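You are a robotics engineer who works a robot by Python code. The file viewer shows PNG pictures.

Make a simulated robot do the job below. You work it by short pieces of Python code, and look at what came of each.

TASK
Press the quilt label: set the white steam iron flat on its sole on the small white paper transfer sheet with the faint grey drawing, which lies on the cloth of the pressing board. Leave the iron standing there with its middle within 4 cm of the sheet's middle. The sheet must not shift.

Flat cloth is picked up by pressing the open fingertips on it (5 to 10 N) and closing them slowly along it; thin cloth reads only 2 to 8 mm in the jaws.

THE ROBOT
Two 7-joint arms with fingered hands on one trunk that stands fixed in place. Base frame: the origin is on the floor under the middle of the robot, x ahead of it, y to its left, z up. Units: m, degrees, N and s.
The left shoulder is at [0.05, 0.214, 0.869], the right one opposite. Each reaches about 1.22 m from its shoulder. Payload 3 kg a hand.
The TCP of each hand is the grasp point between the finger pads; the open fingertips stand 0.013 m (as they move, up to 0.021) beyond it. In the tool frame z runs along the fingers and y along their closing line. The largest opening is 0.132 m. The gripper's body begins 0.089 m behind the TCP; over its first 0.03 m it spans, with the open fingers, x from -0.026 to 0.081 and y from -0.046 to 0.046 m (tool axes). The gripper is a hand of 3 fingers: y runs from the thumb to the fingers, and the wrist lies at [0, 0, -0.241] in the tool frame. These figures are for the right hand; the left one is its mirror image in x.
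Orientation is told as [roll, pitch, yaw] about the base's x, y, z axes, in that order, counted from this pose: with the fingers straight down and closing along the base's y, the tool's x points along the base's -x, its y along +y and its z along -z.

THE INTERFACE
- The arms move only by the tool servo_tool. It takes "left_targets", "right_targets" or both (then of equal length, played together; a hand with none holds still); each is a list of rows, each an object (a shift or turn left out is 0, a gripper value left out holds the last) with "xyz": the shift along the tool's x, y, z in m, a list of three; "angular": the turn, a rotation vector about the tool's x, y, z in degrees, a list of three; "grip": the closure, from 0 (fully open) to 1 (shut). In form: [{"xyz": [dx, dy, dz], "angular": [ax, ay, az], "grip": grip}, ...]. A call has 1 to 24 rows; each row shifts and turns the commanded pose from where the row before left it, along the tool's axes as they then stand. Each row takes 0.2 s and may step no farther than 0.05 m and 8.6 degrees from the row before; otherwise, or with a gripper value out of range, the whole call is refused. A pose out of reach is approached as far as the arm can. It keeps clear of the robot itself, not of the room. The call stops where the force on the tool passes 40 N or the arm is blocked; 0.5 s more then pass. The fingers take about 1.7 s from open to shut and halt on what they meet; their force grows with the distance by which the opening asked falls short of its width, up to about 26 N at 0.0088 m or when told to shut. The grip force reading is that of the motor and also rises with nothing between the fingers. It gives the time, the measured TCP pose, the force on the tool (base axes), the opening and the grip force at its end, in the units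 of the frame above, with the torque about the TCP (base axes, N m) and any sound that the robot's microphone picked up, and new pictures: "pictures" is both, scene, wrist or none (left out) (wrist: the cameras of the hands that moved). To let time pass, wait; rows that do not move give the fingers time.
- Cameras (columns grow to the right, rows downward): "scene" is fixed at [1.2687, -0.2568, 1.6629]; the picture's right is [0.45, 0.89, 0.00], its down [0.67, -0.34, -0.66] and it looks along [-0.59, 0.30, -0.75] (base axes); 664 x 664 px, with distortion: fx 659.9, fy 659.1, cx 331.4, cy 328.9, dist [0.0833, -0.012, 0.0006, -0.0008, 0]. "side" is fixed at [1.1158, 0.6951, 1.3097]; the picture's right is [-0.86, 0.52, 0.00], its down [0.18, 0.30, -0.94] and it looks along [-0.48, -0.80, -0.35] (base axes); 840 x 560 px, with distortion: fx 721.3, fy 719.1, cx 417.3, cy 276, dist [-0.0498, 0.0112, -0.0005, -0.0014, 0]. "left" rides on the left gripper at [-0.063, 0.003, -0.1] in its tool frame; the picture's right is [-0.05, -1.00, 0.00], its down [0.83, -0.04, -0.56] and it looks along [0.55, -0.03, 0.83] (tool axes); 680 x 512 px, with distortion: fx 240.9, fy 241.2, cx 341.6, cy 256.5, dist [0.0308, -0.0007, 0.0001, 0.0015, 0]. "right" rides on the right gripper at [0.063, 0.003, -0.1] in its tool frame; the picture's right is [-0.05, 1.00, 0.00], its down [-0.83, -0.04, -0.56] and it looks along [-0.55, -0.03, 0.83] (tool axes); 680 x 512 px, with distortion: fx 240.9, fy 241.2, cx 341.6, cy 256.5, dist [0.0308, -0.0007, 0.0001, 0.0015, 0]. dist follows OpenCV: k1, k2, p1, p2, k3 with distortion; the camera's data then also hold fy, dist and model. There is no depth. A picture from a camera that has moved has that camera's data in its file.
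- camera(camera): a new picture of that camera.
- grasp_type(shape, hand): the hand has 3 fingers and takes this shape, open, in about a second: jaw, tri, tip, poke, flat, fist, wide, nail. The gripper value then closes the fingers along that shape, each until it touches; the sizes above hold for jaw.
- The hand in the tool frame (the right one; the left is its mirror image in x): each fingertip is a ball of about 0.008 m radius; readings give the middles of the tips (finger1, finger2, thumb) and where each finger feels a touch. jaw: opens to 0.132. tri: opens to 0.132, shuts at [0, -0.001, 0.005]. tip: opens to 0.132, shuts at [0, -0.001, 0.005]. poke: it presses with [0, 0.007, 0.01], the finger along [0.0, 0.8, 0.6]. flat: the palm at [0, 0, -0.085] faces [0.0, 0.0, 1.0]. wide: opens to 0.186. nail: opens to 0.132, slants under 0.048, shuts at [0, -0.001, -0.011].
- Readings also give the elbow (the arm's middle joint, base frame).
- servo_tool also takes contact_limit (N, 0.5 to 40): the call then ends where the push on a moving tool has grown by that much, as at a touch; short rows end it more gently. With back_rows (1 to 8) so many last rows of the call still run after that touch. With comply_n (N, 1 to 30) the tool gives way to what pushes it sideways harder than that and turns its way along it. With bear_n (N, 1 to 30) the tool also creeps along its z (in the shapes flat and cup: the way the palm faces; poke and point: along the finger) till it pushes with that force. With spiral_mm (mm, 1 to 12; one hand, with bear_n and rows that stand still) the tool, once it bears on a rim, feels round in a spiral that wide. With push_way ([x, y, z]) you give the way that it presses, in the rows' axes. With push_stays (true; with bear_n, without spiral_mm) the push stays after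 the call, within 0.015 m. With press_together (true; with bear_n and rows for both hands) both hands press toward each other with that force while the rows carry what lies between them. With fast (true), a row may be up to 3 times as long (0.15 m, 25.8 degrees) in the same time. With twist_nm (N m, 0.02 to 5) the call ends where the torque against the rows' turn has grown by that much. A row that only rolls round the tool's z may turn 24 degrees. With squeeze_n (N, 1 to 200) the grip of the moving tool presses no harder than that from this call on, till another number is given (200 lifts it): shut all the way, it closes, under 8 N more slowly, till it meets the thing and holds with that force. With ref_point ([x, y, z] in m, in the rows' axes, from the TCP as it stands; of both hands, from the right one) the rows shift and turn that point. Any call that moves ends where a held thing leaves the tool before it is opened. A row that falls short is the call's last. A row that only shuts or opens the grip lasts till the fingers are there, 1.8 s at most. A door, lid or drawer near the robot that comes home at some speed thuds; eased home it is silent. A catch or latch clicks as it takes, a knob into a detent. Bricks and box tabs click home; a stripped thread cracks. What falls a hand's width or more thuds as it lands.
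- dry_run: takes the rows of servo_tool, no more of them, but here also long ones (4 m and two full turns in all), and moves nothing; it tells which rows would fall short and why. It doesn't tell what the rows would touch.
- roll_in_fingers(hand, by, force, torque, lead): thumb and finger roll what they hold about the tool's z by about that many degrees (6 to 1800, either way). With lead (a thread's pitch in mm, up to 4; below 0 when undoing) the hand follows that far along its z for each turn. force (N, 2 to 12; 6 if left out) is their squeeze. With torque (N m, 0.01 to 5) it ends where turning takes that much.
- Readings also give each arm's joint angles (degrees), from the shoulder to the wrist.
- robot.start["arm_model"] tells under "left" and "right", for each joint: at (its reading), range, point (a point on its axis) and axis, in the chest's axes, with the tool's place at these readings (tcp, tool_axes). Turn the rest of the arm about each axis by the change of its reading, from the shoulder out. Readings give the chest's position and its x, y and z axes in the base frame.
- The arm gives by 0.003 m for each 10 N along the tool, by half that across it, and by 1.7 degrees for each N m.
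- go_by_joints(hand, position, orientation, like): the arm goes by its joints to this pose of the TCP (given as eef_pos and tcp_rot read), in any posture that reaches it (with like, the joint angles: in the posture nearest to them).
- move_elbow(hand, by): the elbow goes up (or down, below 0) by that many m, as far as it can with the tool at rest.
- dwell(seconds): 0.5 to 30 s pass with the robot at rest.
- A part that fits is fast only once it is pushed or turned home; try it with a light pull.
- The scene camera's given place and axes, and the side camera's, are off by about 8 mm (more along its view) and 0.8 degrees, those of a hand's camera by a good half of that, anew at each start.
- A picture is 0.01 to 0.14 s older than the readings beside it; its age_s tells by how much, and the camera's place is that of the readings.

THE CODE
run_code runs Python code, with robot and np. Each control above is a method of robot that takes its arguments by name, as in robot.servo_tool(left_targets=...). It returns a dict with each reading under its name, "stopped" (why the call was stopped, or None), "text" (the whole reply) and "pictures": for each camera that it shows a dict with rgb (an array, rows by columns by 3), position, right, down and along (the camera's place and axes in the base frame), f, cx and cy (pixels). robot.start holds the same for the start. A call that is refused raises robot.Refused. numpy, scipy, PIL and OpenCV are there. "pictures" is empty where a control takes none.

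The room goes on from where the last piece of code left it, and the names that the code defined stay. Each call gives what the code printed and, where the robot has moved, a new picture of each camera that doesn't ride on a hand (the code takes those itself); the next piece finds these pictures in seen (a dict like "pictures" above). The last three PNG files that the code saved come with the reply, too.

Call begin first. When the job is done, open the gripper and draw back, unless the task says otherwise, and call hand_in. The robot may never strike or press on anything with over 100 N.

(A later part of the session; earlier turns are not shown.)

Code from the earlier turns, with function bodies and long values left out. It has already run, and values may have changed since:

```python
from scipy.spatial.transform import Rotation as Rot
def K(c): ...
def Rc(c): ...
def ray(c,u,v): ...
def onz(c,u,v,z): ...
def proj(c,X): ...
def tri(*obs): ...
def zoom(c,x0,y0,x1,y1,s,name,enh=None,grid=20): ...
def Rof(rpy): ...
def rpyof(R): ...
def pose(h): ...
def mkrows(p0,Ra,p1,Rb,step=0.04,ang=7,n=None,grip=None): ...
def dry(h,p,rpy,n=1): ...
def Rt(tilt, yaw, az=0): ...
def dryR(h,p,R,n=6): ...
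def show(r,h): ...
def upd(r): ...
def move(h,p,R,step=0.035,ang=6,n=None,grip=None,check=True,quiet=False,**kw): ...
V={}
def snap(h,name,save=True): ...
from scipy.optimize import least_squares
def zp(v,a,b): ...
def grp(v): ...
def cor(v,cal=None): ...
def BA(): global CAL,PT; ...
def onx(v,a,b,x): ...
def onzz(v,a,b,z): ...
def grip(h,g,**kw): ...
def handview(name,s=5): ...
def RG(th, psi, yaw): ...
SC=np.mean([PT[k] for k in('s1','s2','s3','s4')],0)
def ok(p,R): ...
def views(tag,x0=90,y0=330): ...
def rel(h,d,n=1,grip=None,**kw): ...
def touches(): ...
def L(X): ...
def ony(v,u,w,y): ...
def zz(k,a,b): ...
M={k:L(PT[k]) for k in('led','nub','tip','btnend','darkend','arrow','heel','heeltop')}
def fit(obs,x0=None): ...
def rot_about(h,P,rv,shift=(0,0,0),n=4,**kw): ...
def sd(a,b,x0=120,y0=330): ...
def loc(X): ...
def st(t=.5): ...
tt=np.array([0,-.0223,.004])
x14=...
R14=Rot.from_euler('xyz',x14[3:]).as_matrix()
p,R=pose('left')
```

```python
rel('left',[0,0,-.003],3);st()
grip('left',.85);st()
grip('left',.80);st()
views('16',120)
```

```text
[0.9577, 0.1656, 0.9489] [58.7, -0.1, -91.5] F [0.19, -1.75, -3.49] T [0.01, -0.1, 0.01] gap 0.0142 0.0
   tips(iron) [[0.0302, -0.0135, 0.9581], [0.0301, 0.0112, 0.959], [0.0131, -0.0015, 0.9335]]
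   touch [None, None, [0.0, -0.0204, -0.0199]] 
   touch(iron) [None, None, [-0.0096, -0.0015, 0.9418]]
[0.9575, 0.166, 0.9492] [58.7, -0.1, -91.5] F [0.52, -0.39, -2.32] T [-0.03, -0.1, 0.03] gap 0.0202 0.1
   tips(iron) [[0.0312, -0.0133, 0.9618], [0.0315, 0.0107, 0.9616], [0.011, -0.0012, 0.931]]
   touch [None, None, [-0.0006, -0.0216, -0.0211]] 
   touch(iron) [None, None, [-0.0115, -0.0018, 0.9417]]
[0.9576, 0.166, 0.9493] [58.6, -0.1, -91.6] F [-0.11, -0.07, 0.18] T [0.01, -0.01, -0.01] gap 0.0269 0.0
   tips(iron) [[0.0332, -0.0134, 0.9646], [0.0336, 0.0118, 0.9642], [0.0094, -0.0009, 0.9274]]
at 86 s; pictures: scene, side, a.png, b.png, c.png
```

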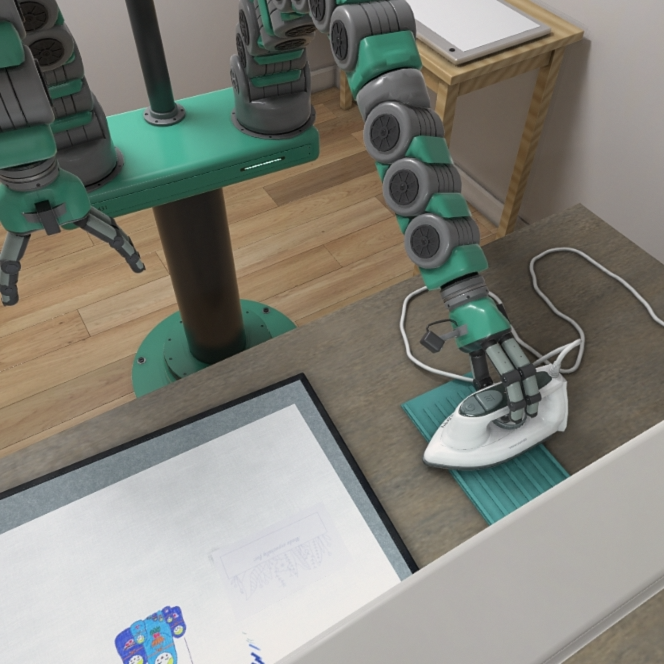

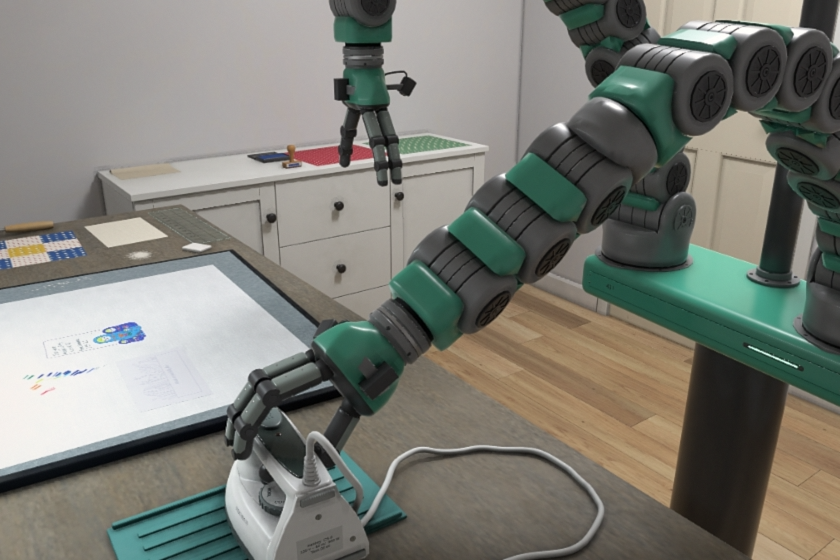

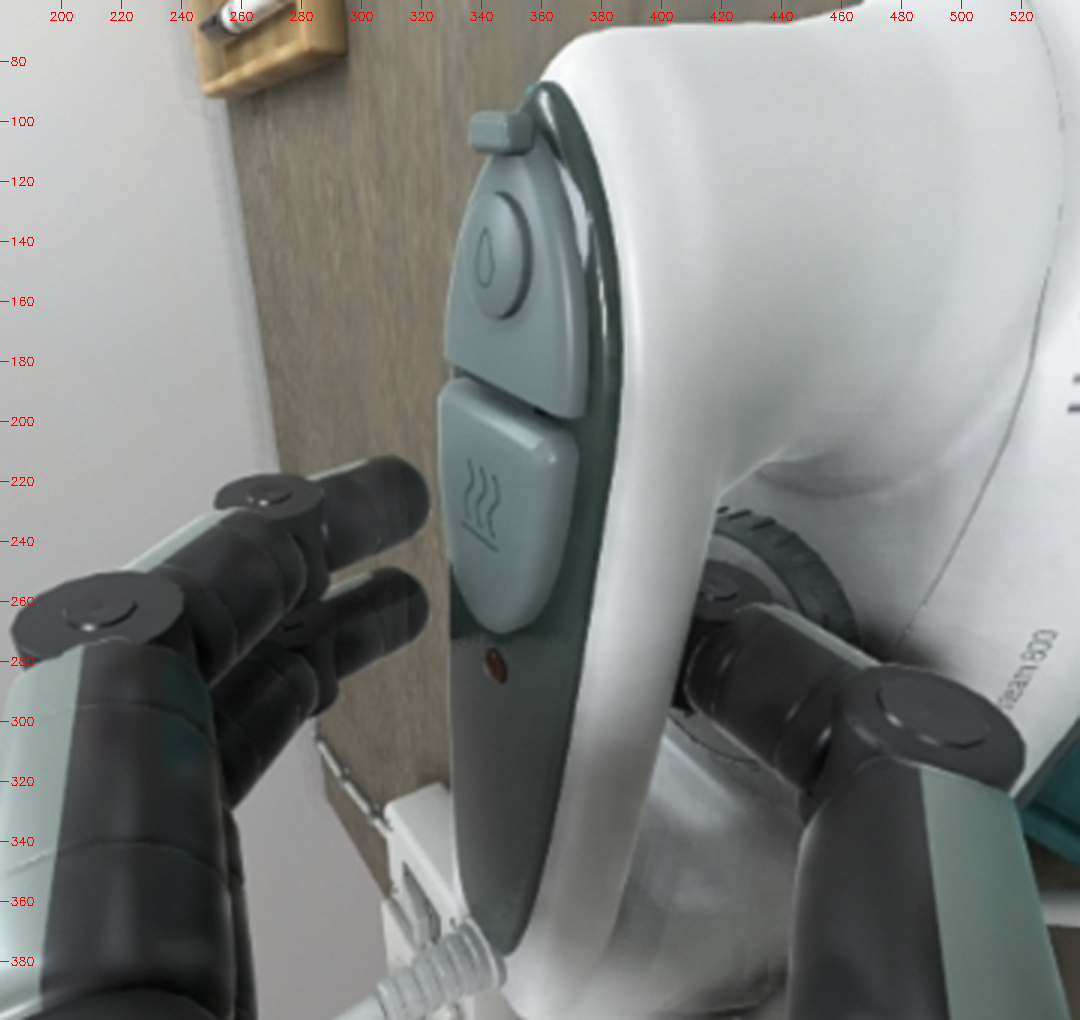

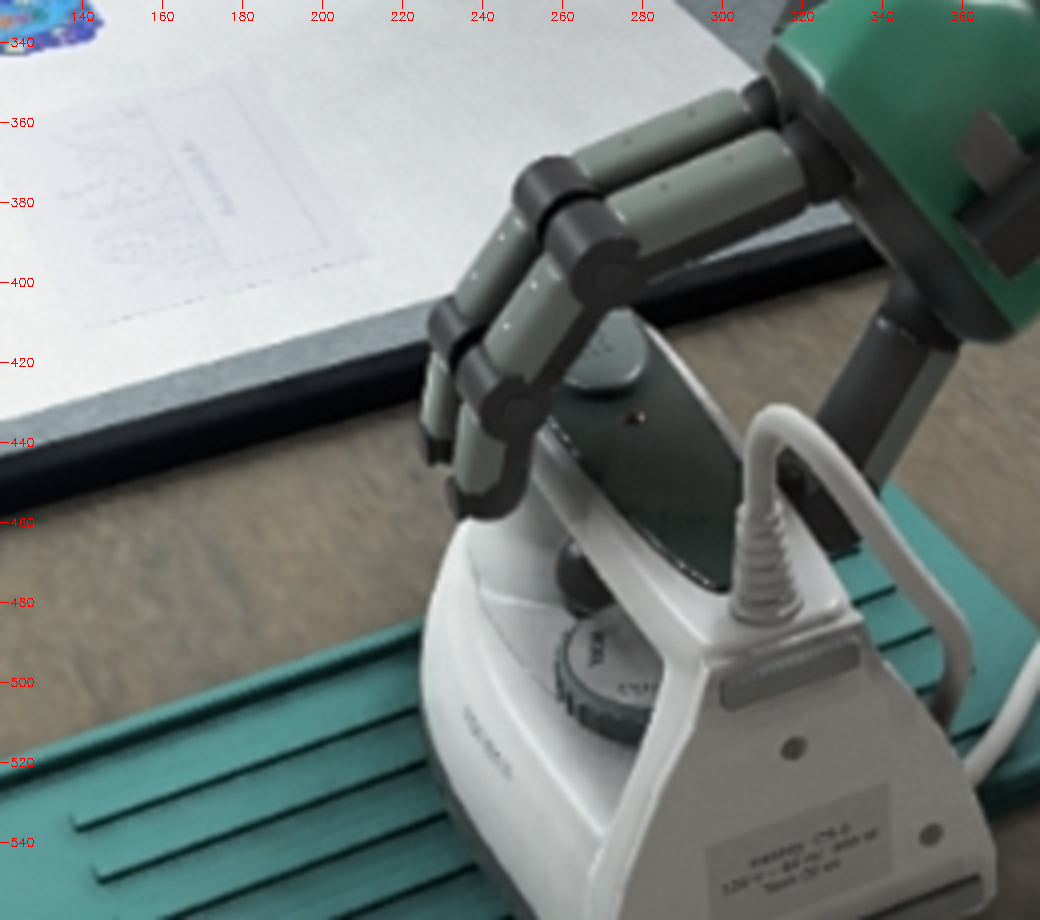

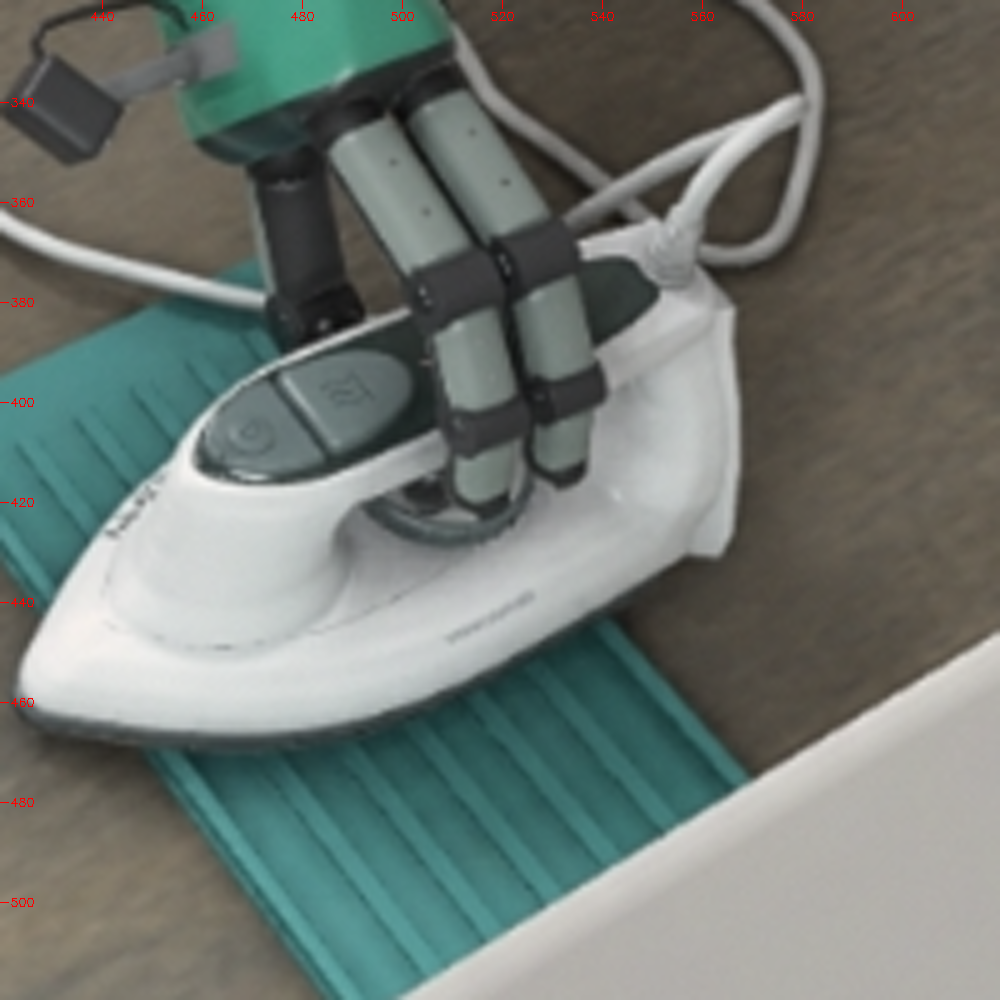

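```python
def fitflat(obs,z=.866):
    def res(x):
        R=Rot.from_euler('z',x[2]).as_matrix()
        return np.concatenate([(proj(cor(v),np.r_[x[:2],z]+R@M[k])[0]-np.array(p))*(.4 if v[0]=='L' else 1) for v,k,p in obs])
    s=least_squares(res,np.r_[pose('left')[0][:2],0],x_scale=.01)
    print('flat',s.x[:2].round(4),np.degrees(s.x[2]).round(1),np.abs(s.fun).reshape(-1,2).max(1).round(1));return s.x
o16=[('sd16','scT',sd(794,748)),('sd16','scR',sd(931,834)),('sd16','led',sd(635,417)),('sc16','tip',zz('sc',16,700)),('sc16','darkend',zz('sc',658,288)),('L16','led',zz('L',496,665)),('L16','nub',zz('L',492,130)),('L16','darkend',zz('L',508,953))]
x=fitflat(o16);fit(o16)
xh=fitflat(o16[5:]);xf=fitflat(o16[:5])
fitflat([('L12','led',zz('L',488,645)),('L12','nub',zz('L',475,95)),('L12','darkend',zz('L',505,943))])
YI=np.degrees(x[2]);RI=Rot.from_euler('z',x[2]).as_matrix();OI=np.r_[x[:2],0]
st()
```

```text
flat [0.9385 0.172 ] -2.1 [0.2 0.2 0.5 1.  3.3 2.3 0.9 2.8]
origin [0.9387 0.1711 0.8652] pitch(x),roll(y),yaw [-0.2 -0.3 -0.8] res [2.1 1.3 0.9 3.1 4.7 4.4 0.6 5.6]
flat [0.937  0.1711] 0.4 [2.3 1.1 1.2]
flat [0.9386 0.1728] -2.4 [0.8 1.2 0.9 0.4 2.5]
flat [0.9406 0.1674] 1.5 [2.1 1.1 0.8]
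[0.9576, 0.166, 0.9493] [58.6, -0.1, -91.6] F [-0.09, -0.01, -0.21] T [0.03, 0.0, 0.0] gap 0.0269 0.1
   tips(iron) [[0.0347, -0.0177, 0.9646], [0.035, 0.0076, 0.9642], [0.0108, -0.0053, 0.9274]]
at 87 s; pictures: scene, side
```

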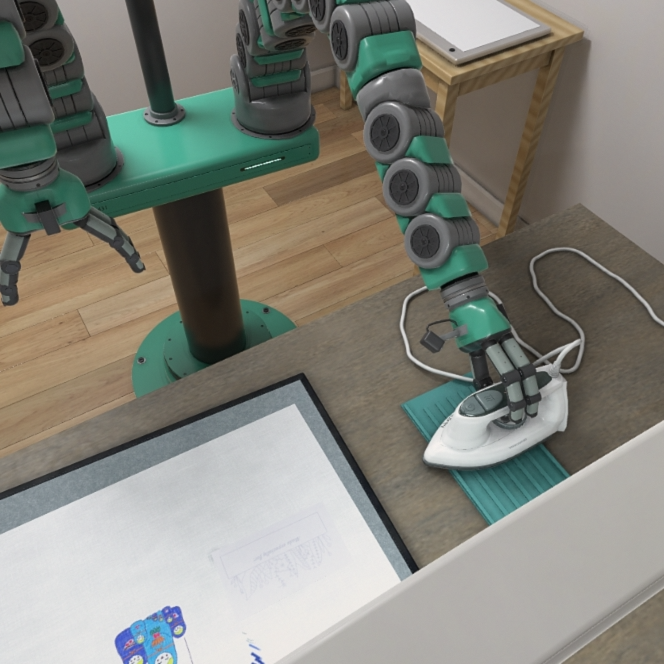

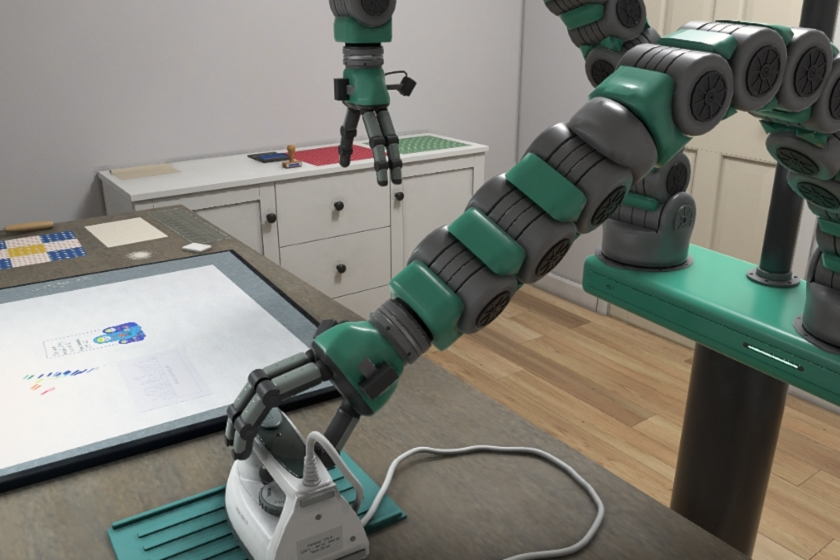

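```python
R3=RG(66,0,YI)
tipw=OI+RI@np.array([.003,.006,.930]);p3=tipw-R3@tt
print(p3,[ok([.985,-.14,z],RG(66,0,yw)) for z in(.955,1.0) for yw in (0,-10)])
move('left',p3,R3,n=8,contact_limit=3);st()
for g in (.83,.855):
    grip('left',g);r=st()
    if r['left_finger_force']>4: break
views('17',120)
```

```text
[0.9471242  0.17769961 0.95199901] [True, True, True, True]
stop None t 89.0
  eef_pos [0.945, 0.1777, 0.9522];  tcp_rot [66.0, -0.1, -92.0];  ft_force [0.2, 0.3, 0.2];  torque [0.01, -0.01, 0.0];  finger_gap 0.0269;  finger_force 0.2;  joint angles [-22.7, 15.8, 19.9, 19.7, 4.3, -5.8, -31.8];
[0.9451, 0.1776, 0.9521] [65.9, -0.1, -92.0] F [-0.04, -0.05, -0.29] T [0.0, -0.05, 0.02] gap 0.0269 0.0
   tips(iron) [[0.0196, -0.0066, 0.9692], [0.0202, 0.0186, 0.9689], [0.0007, 0.0059, 0.9293]]
[0.9455, 0.1777, 0.9521] [65.9, -0.1, -92.0] F [0.3, 0.24, 0.36] T [0.02, 0.01, -0.01] gap 0.0218 0.1
   tips(iron) [[0.02, -0.006, 0.9671], [0.0201, 0.0179, 0.9676], [0.0012, 0.0066, 0.9313]]
[0.9469, 0.1769, 0.9519] [66.0, -0.1, -92.0] F [1.47, 0.25, 0.66] T [-0.01, -0.04, -0.01] gap 0.02 3.1
   tips(iron) [[0.0207, -0.0069, 0.9654], [0.0203, 0.017, 0.9666], [0.0048, 0.0055, 0.9333]]
   touch [[-0.0119, 0.012, 0.0034], [0.0106, 0.0111, 0.0032], [0.0005, -0.013, -0.0001]] 
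   touch(iron) [[0.0162, -0.0067, 0.9615], [0.0156, 0.0158, 0.9607], [0.0028, 0.0057, 0.9401]]
at 92 s; pictures: scene, side, a.png, b.png, c.png
```

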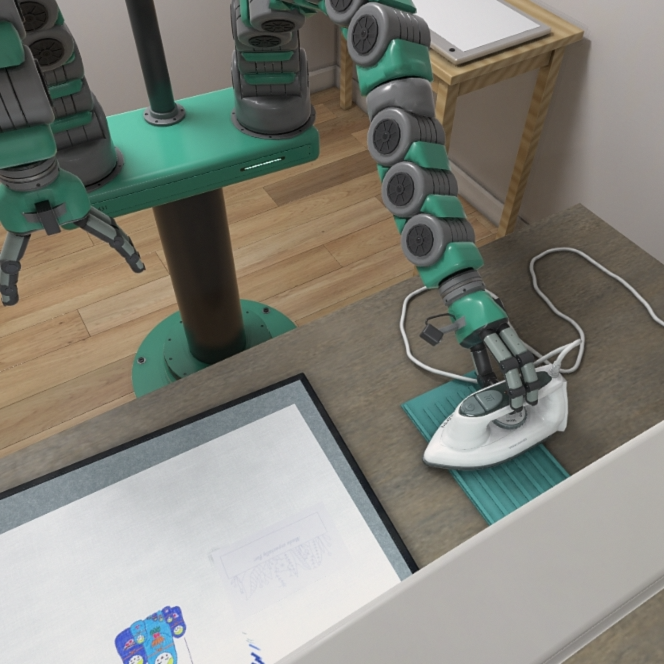

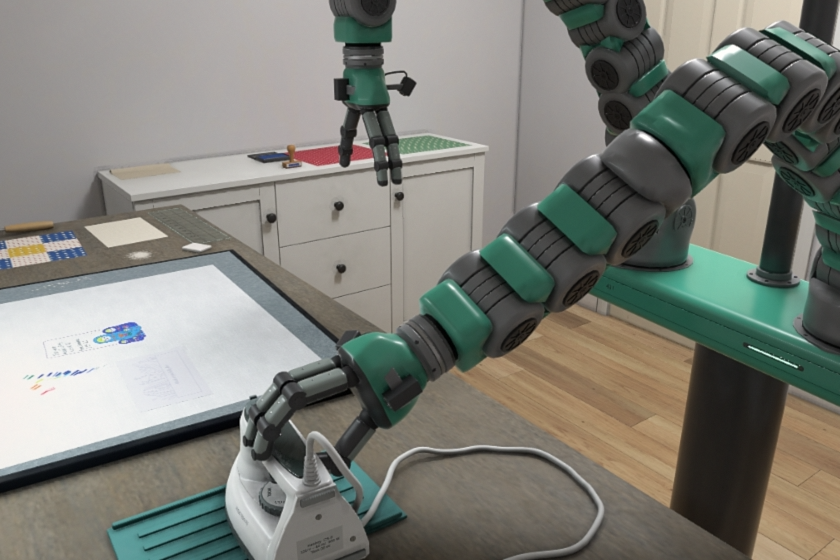

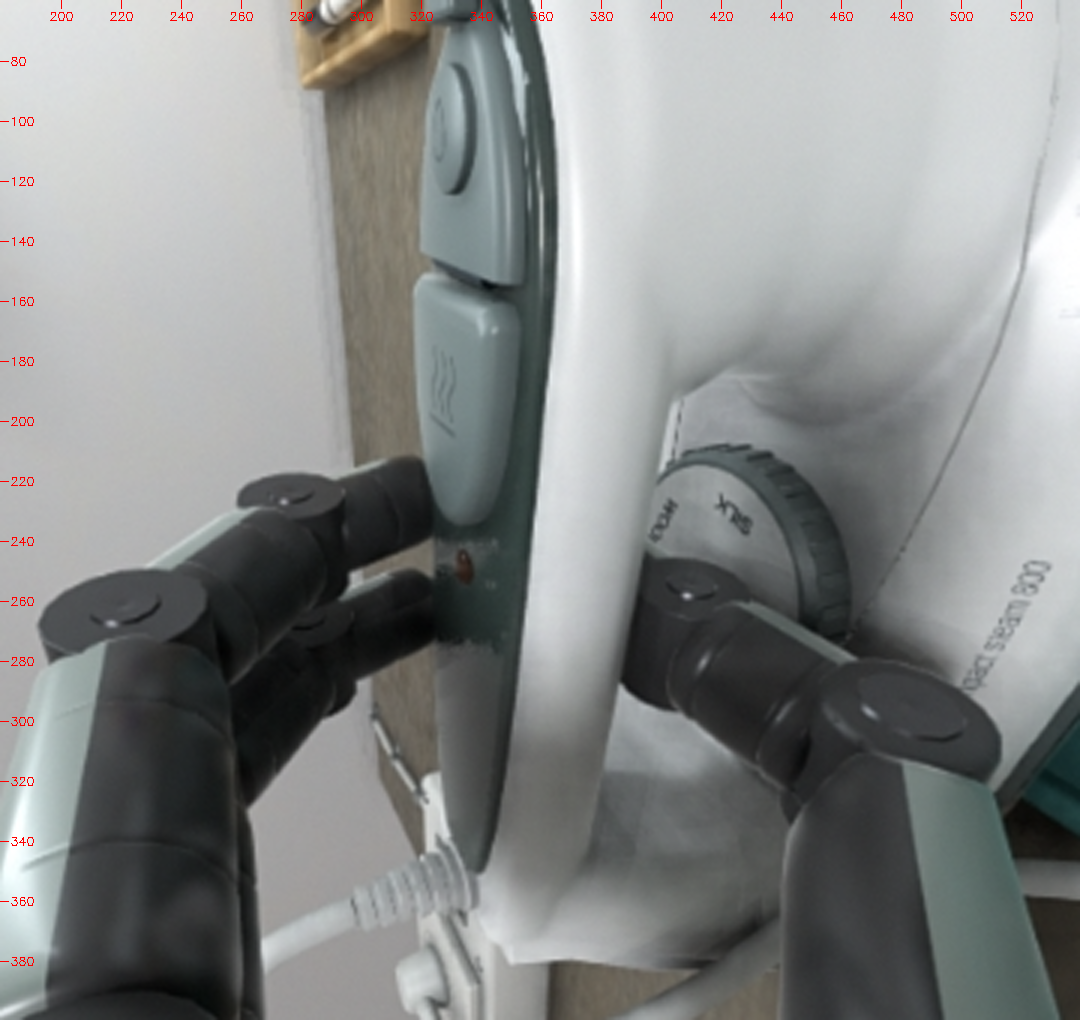

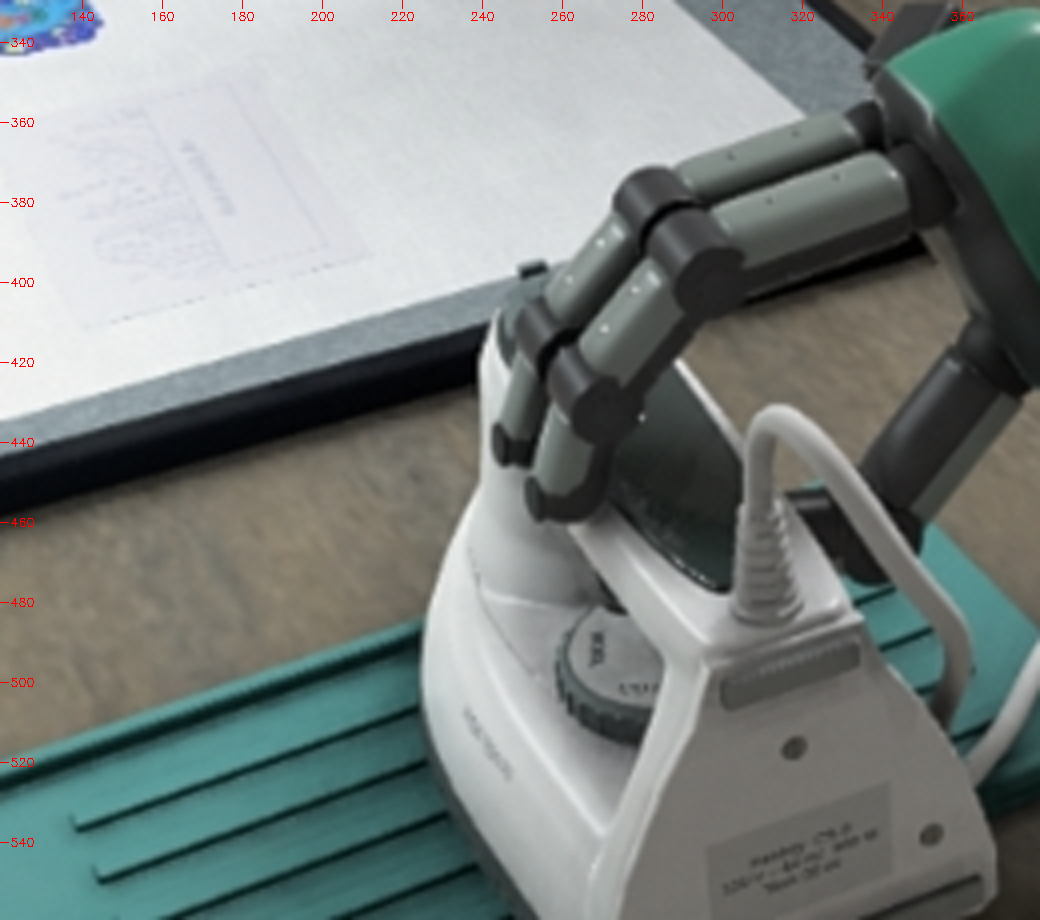

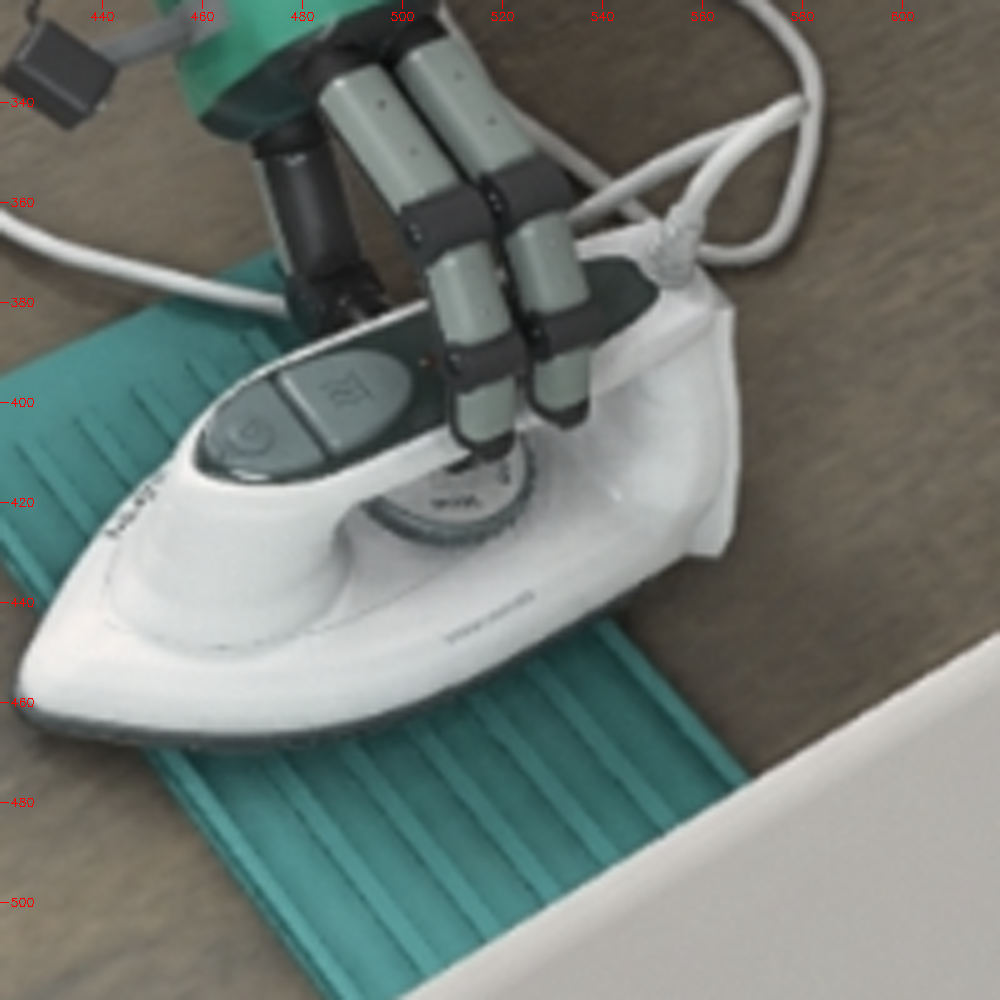

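```python
grip('left',.88);st()
for d in (.004,.004,.006):
    r=rel('left',[0,0,d],3);st(1)
    if r['stopped']: break
views('18',120)
```

```text
[0.9471, 0.1769, 0.9518] [66.1, -0.1, -92.0] F [2.71, -0.06, 0.38] T [-0.03, -0.04, -0.02] gap 0.0189 10.3
   tips(iron) [[0.0202, -0.0069, 0.9656], [0.0192, 0.0177, 0.9653], [0.0039, 0.0055, 0.9345]]
   touch [[-0.0119, 0.0106, 0.0042], [0.0103, 0.0105, 0.003], [-0.0001, -0.0113, 0.0]] 
   touch(iron) [[0.0166, -0.0067, 0.9598], [0.0154, 0.0155, 0.9602], [0.0038, 0.0051, 0.9415]]
[0.9456, 0.1788, 0.9554] [66.0, -0.1, -92.0] F [0.05, 0.04, -6.74] T [-0.02, -0.04, -0.05] gap 0.019 8.8
   tips(iron) [[0.0176, -0.005, 0.9678], [0.0174, 0.019, 0.9672], [0.0018, 0.0068, 0.9344]]
   touch [[-0.0119, 0.0096, 0.0029], [0.0109, 0.0087, 0.0034], [-0.0009, -0.0144, 0.0006]] 
   touch(iron) [[0.0134, -0.0048, 0.963], [0.0135, 0.018, 0.9619], [0.0015, 0.0061, 0.942]]
[0.9484, 0.1791, 0.9592] [66.0, -0.1, -92.0] F [-0.02, -0.03, -7.41] T [-0.02, -0.03, -0.02] gap 0.0194 9.7
   tips(iron) [[0.021, -0.005, 0.9715], [0.0201, 0.0194, 0.971], [0.005, 0.0072, 0.9402]]
   touch [[-0.0114, 0.0097, 0.0031], [0.0116, 0.0086, 0.0034], [0.0005, -0.0136, -0.0006]] 
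   touch(iron) [[0.0164, -0.0039, 0.9668], [0.0162, 0.0191, 0.9657], [0.0036, 0.0079, 0.947]]
[0.9463, 0.1778, 0.9654] [66.1, -0.1, -92.0] F [0.16, -0.26, -7.1] T [0.04, -0.1, -0.01] gap 0.0195 11.8
   tips(iron) [[0.0186, -0.0055, 0.9779], [0.0181, 0.018, 0.9772], [0.0024, 0.0061, 0.9472]]
   touch [[-0.0122, 0.0101, 0.0031], [0.0107, 0.0109, 0.0035], [0.0002, -0.0129, -0.0005]] 
   touch(iron) [[0.0145, -0.0061, 0.9734], [0.0152, 0.0168, 0.9739], [0.0019, 0.0062, 0.9538]]
at 100 s; pictures: scene, side, a.png, b.png, c.png
```

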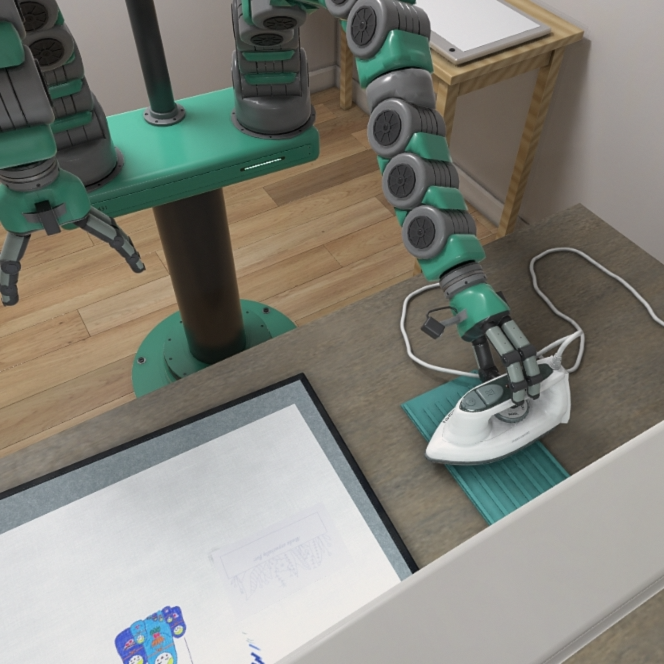

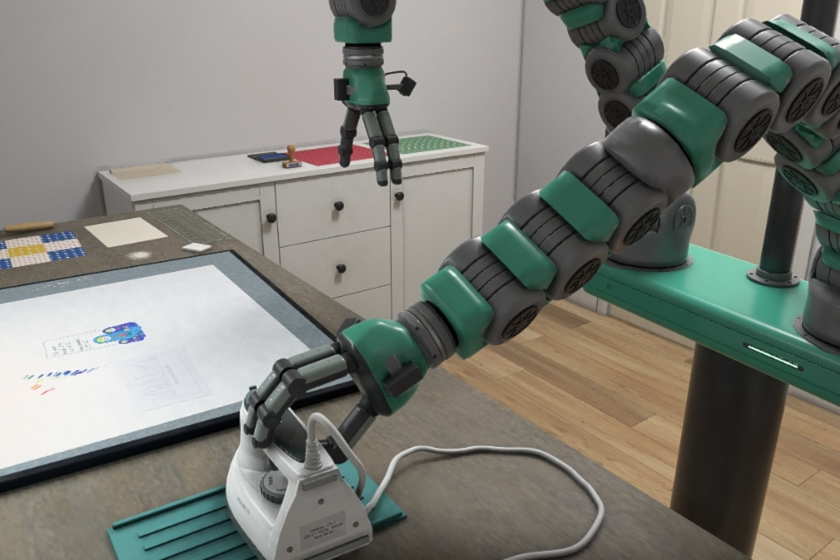

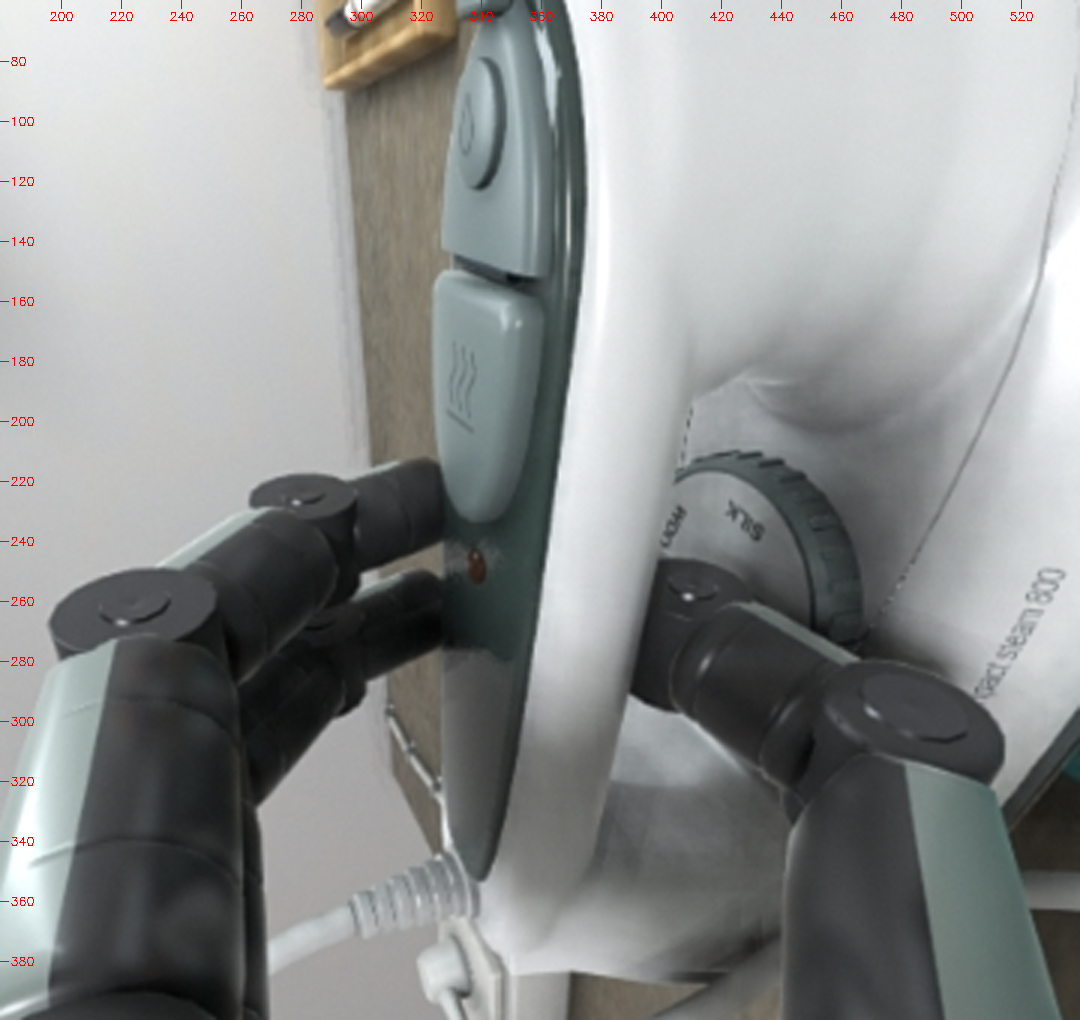

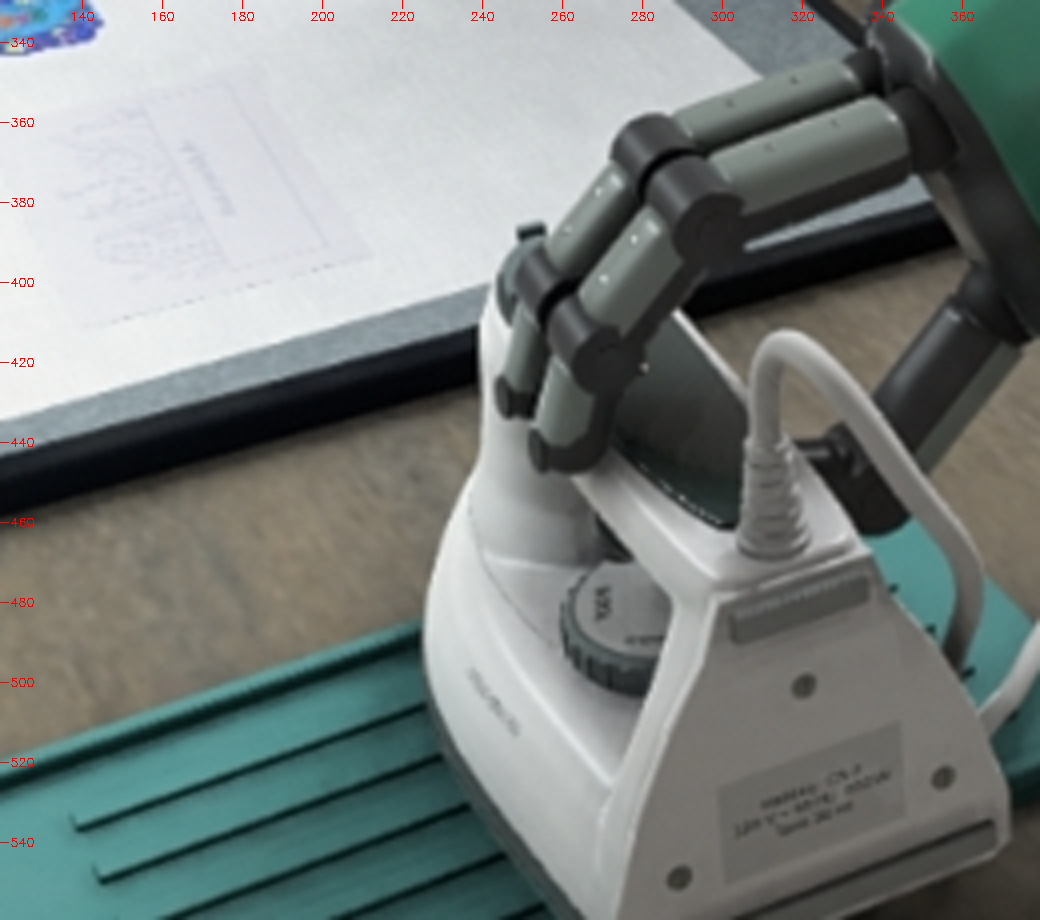

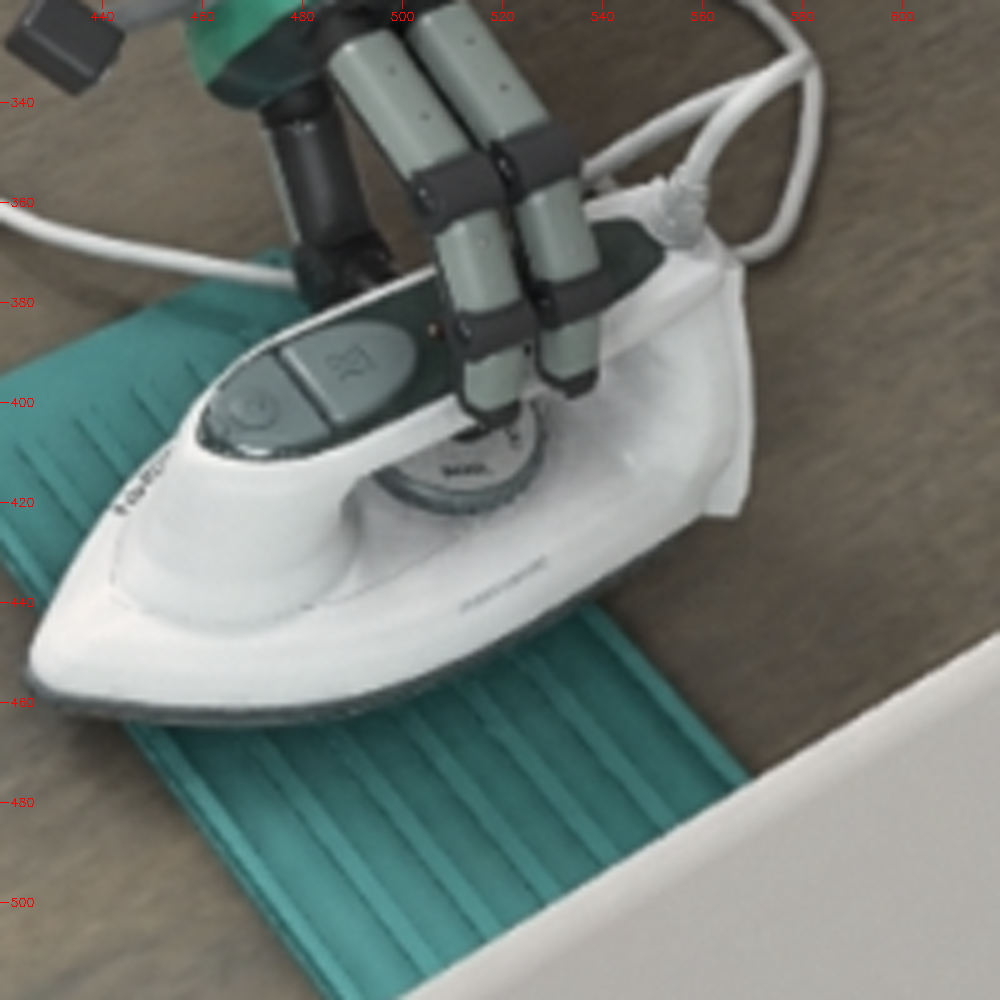

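```python
o18=[('sd18','scT',sd(804,686)),('sd18','scR',sd(943,777)),('sd18','scL',sd(680,878)),('sd18','nub',sd(531,230)),('sc18','led',zz('sc',434,330)),('sc18','tip',zz('sc',28,675)),('sc18','darkend',zz('sc',665,252))]
x18=fit(o16[:5]+[('sd17','nub',sd(533,268))]);x18=fit(o18)
st(2)
p,R=pose('left')
move('left',p+[0,0,.030],R,step=.005);st()
p,R=pose('left')
move('left',p+[.012,-.13,0],R,step=.008);st()
snap('left','L19',False);zoom(V['L19'],180,60,540,400,3,'a.png')
```

```text
origin [0.9385 0.1742 0.8674] pitch(x),roll(y),yaw [ 0.2  0.7 -2.5] res [0.4 0.3 0.8 0.7 1.1 0.4]
origin [0.9362 0.1767 0.879 ] pitch(x),roll(y),yaw [ 2.1  1.4 -1.9] res [0.8 0.5 0.2 0.4 1.2 0.2 1.1]
[0.9463, 0.1779, 0.9654] [66.1, -0.1, -92.0] F [0.19, -0.17, -7.06] T [0.01, -0.11, -0.02] gap 0.0196 11.7
   tips(iron) [[0.0186, -0.0054, 0.9779], [0.0181, 0.0181, 0.9772], [0.0023, 0.006, 0.9472]]
   touch [[-0.0119, 0.0103, 0.0027], [0.0109, 0.0094, 0.003], [0.0002, -0.0131, -0.0005]] 
   touch(iron) [[0.0142, -0.0057, 0.9737], [0.0141, 0.0171, 0.9728], [0.0018, 0.0063, 0.9536]]
stop None t 103.7
  eef_pos [0.9473, 0.1765, 0.9957];  tcp_rot [66.0, 0.0, -92.0];  ft_force [-0.3, -0.3, -6.8];  torque [0.02, -0.08, 0.03];  finger_gap 0.0196;  finger_force 11.7;  joint angles [-18.0, 14.9, 15.2, 19.9, 12.4, -4.7, -33.7];
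[0.9473, 0.1769, 0.9956] [66.1, -0.1, -92.0] F [0.26, 0.48, -7.17] T [0.04, -0.07, 0.01] gap 0.0196 12.2
   tips(iron) [[0.0191, -0.0075, 1.0076], [0.0191, 0.0171, 1.0074], [0.0034, 0.0051, 0.9774]]
   touch [[-0.0119, 0.0099, 0.003], [0.011, 0.01, 0.003], [-0.0002, -0.0128, 0.0004]] 
   touch(iron) [[0.0154, -0.0067, 1.0035], [0.0154, 0.0162, 1.0035], [0.0038, 0.005, 0.9837]]
stop None t 108.0
  eef_pos [0.9601, 0.0467, 0.996];  tcp_rot [66.0, -0.1, -91.9];  ft_force [0.2, -0.3, -7.9];  torque [0.05, -0.07, 0.01];  finger_gap 0.0196;  finger_force 12.0;  joint angles [-12.2, 16.7, -1.8, 18.4, 51.1, -4.7, -42.7];
[0.9601, 0.0466, 0.9959] [66.1, -0.1, -92.0] F [-0.02, -0.01, -6.77] T [0.04, -0.09, -0.01] gap 0.0196 11.4
   tips(iron) [[0.0366, -0.1372, 1.0079], [0.0367, -0.1126, 1.0077], [0.0209, -0.1247, 0.9777]]
   touch [[-0.0114, 0.0099, 0.0027], [0.0111, 0.0099, 0.0031], [-0.0001, -0.0135, 0.0002]] 
   touch(iron) [[0.0327, -0.1359, 1.0039], [0.033, -0.1134, 1.0037], [0.0209, -0.1247, 0.9835]]
at 109 s; pictures: scene, side, a.png
```

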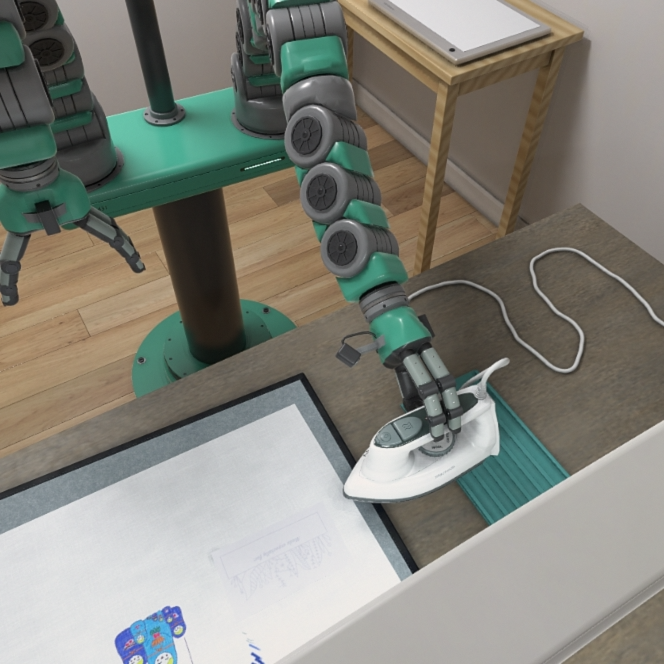

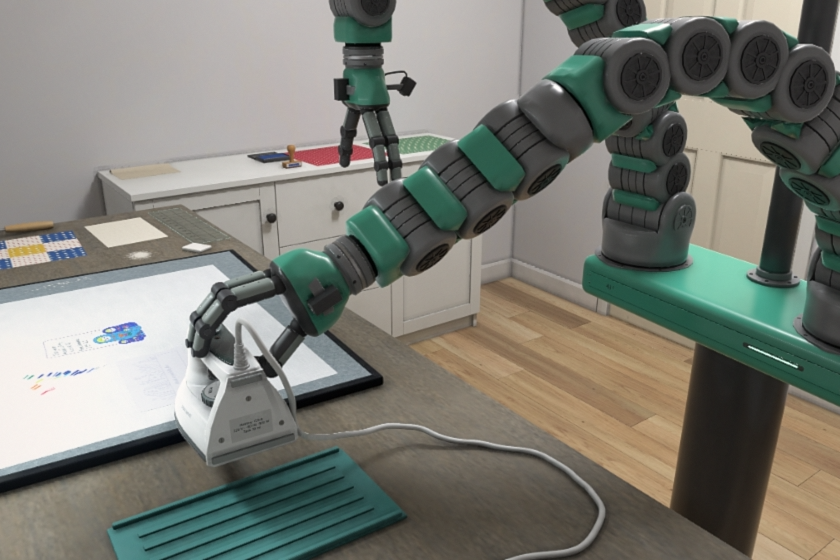

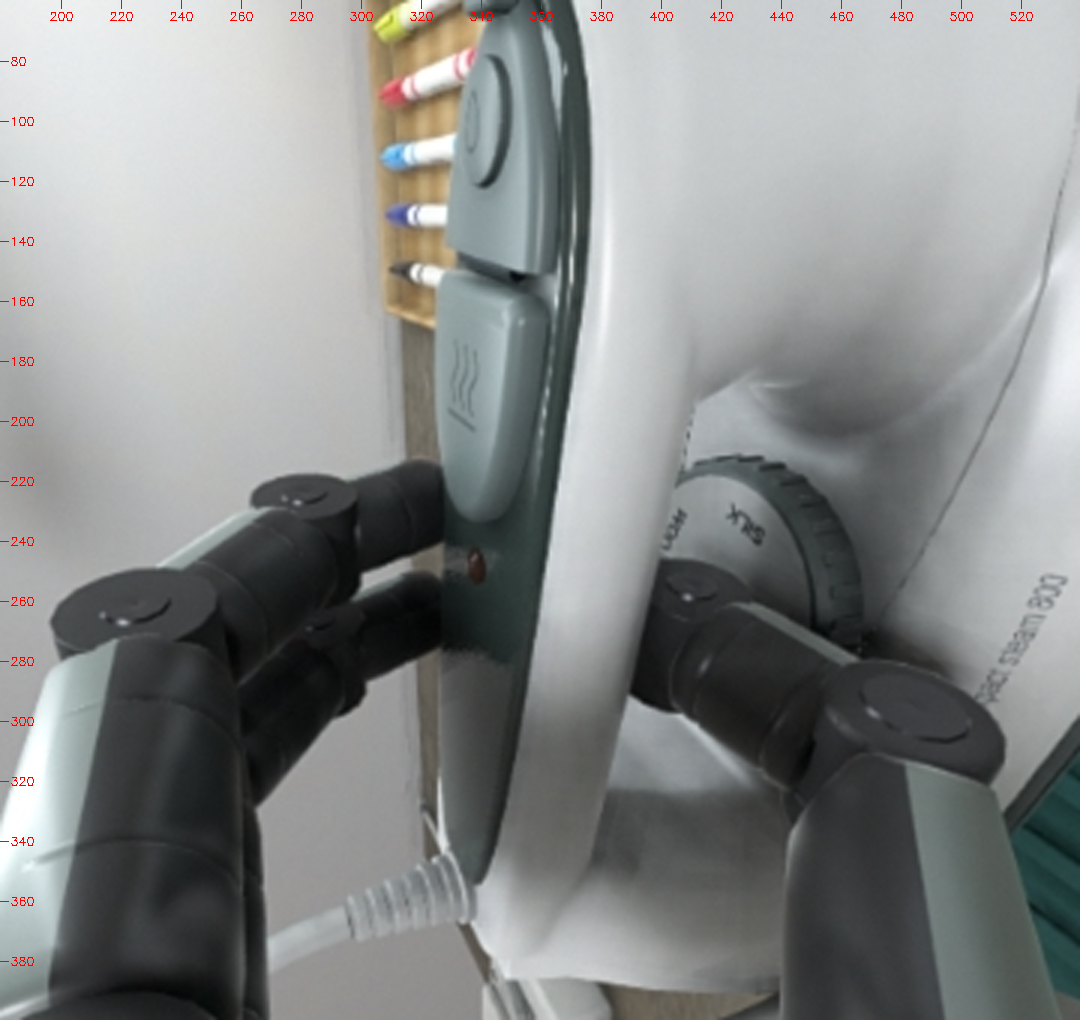

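```python
p,R=pose('left')
tgt=np.array([SC[0]+.009,SC[1]+.012+.004,p[2]]);print(tgt)
move('left',(p+tgt)/2,R,step=.008);st()
move('left',tgt,R,step=.007);st(1)
def views2(tag):
    snap('left','L'+tag,False);snap('side','sd'+tag,False);snap('scene','sc'+tag,False)
    zoom(V['L'+tag],180,60,540,400,3,'a.png');zoom(V['sd'+tag],80,240,280,440,5,'b.png');zoom(V['sc'+tag],190,430,410,650,5,'c.png')
views2('20')
```

```text
[ 0.9786173  -0.14388954  0.9959    ]
stop None t 111.6
  eef_pos [0.9681, -0.0473, 0.9948];  tcp_rot [66.1, -0.1, -92.0];  ft_force [-0.3, 0.7, -6.6];  torque [0.02, -0.08, -0.02];  finger_gap 0.0196;  finger_force 11.7;  joint angles [-24.1, 18.8, 1.9, 15.1, 82.6, -6.1, -76.2];
[0.9682, -0.0472, 0.9945] [66.1, -0.1, -92.0] F [-0.34, 0.58, -7.2] T [0.02, -0.1, -0.01] gap 0.0196 11.8
   tips(iron) [[0.0482, -0.2306, 1.0065], [0.0482, -0.206, 1.0063], [0.0324, -0.2181, 0.9763]]
   touch [[-0.0111, 0.0088, 0.0033], [0.0108, 0.0083, 0.0027], [-0.0004, -0.0131, 0.0]] 
   touch(iron) [[0.0443, -0.2291, 1.0012], [0.0435, -0.2072, 1.001], [0.0324, -0.2184, 0.9825]]
stop None t 115.4
  eef_pos [0.9799, -0.145, 0.9952];  tcp_rot [66.1, -0.1, -92.0];  ft_force [0.3, 0.9, -7.6];  torque [0.01, -0.07, -0.02];  finger_gap 0.0197;  finger_force 12.1;  joint angles [-32.4, 22.3, 2.8, 9.5, 111.9, -8.6, -105.3];
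[0.9799, -0.1448, 0.9948] [66.1, -0.1, -92.0] F [-0.06, 0.06, -7.25] T [0.03, -0.1, 0.04] gap 0.0197 12.2
   tips(iron) [[0.0634, -0.3278, 1.0068], [0.0634, -0.3032, 1.0066], [0.0477, -0.3152, 0.9766]]
   touch [[-0.0112, 0.0089, 0.0027], [0.0121, 0.0093, 0.0038], [0.0001, -0.0133, 0.0003]] 
   touch(iron) [[0.059, -0.3263, 1.0019], [0.0602, -0.303, 1.0017], [0.0478, -0.315, 0.9825]]
at 116 s; pictures: scene, side, a.png, b.png, c.png
```

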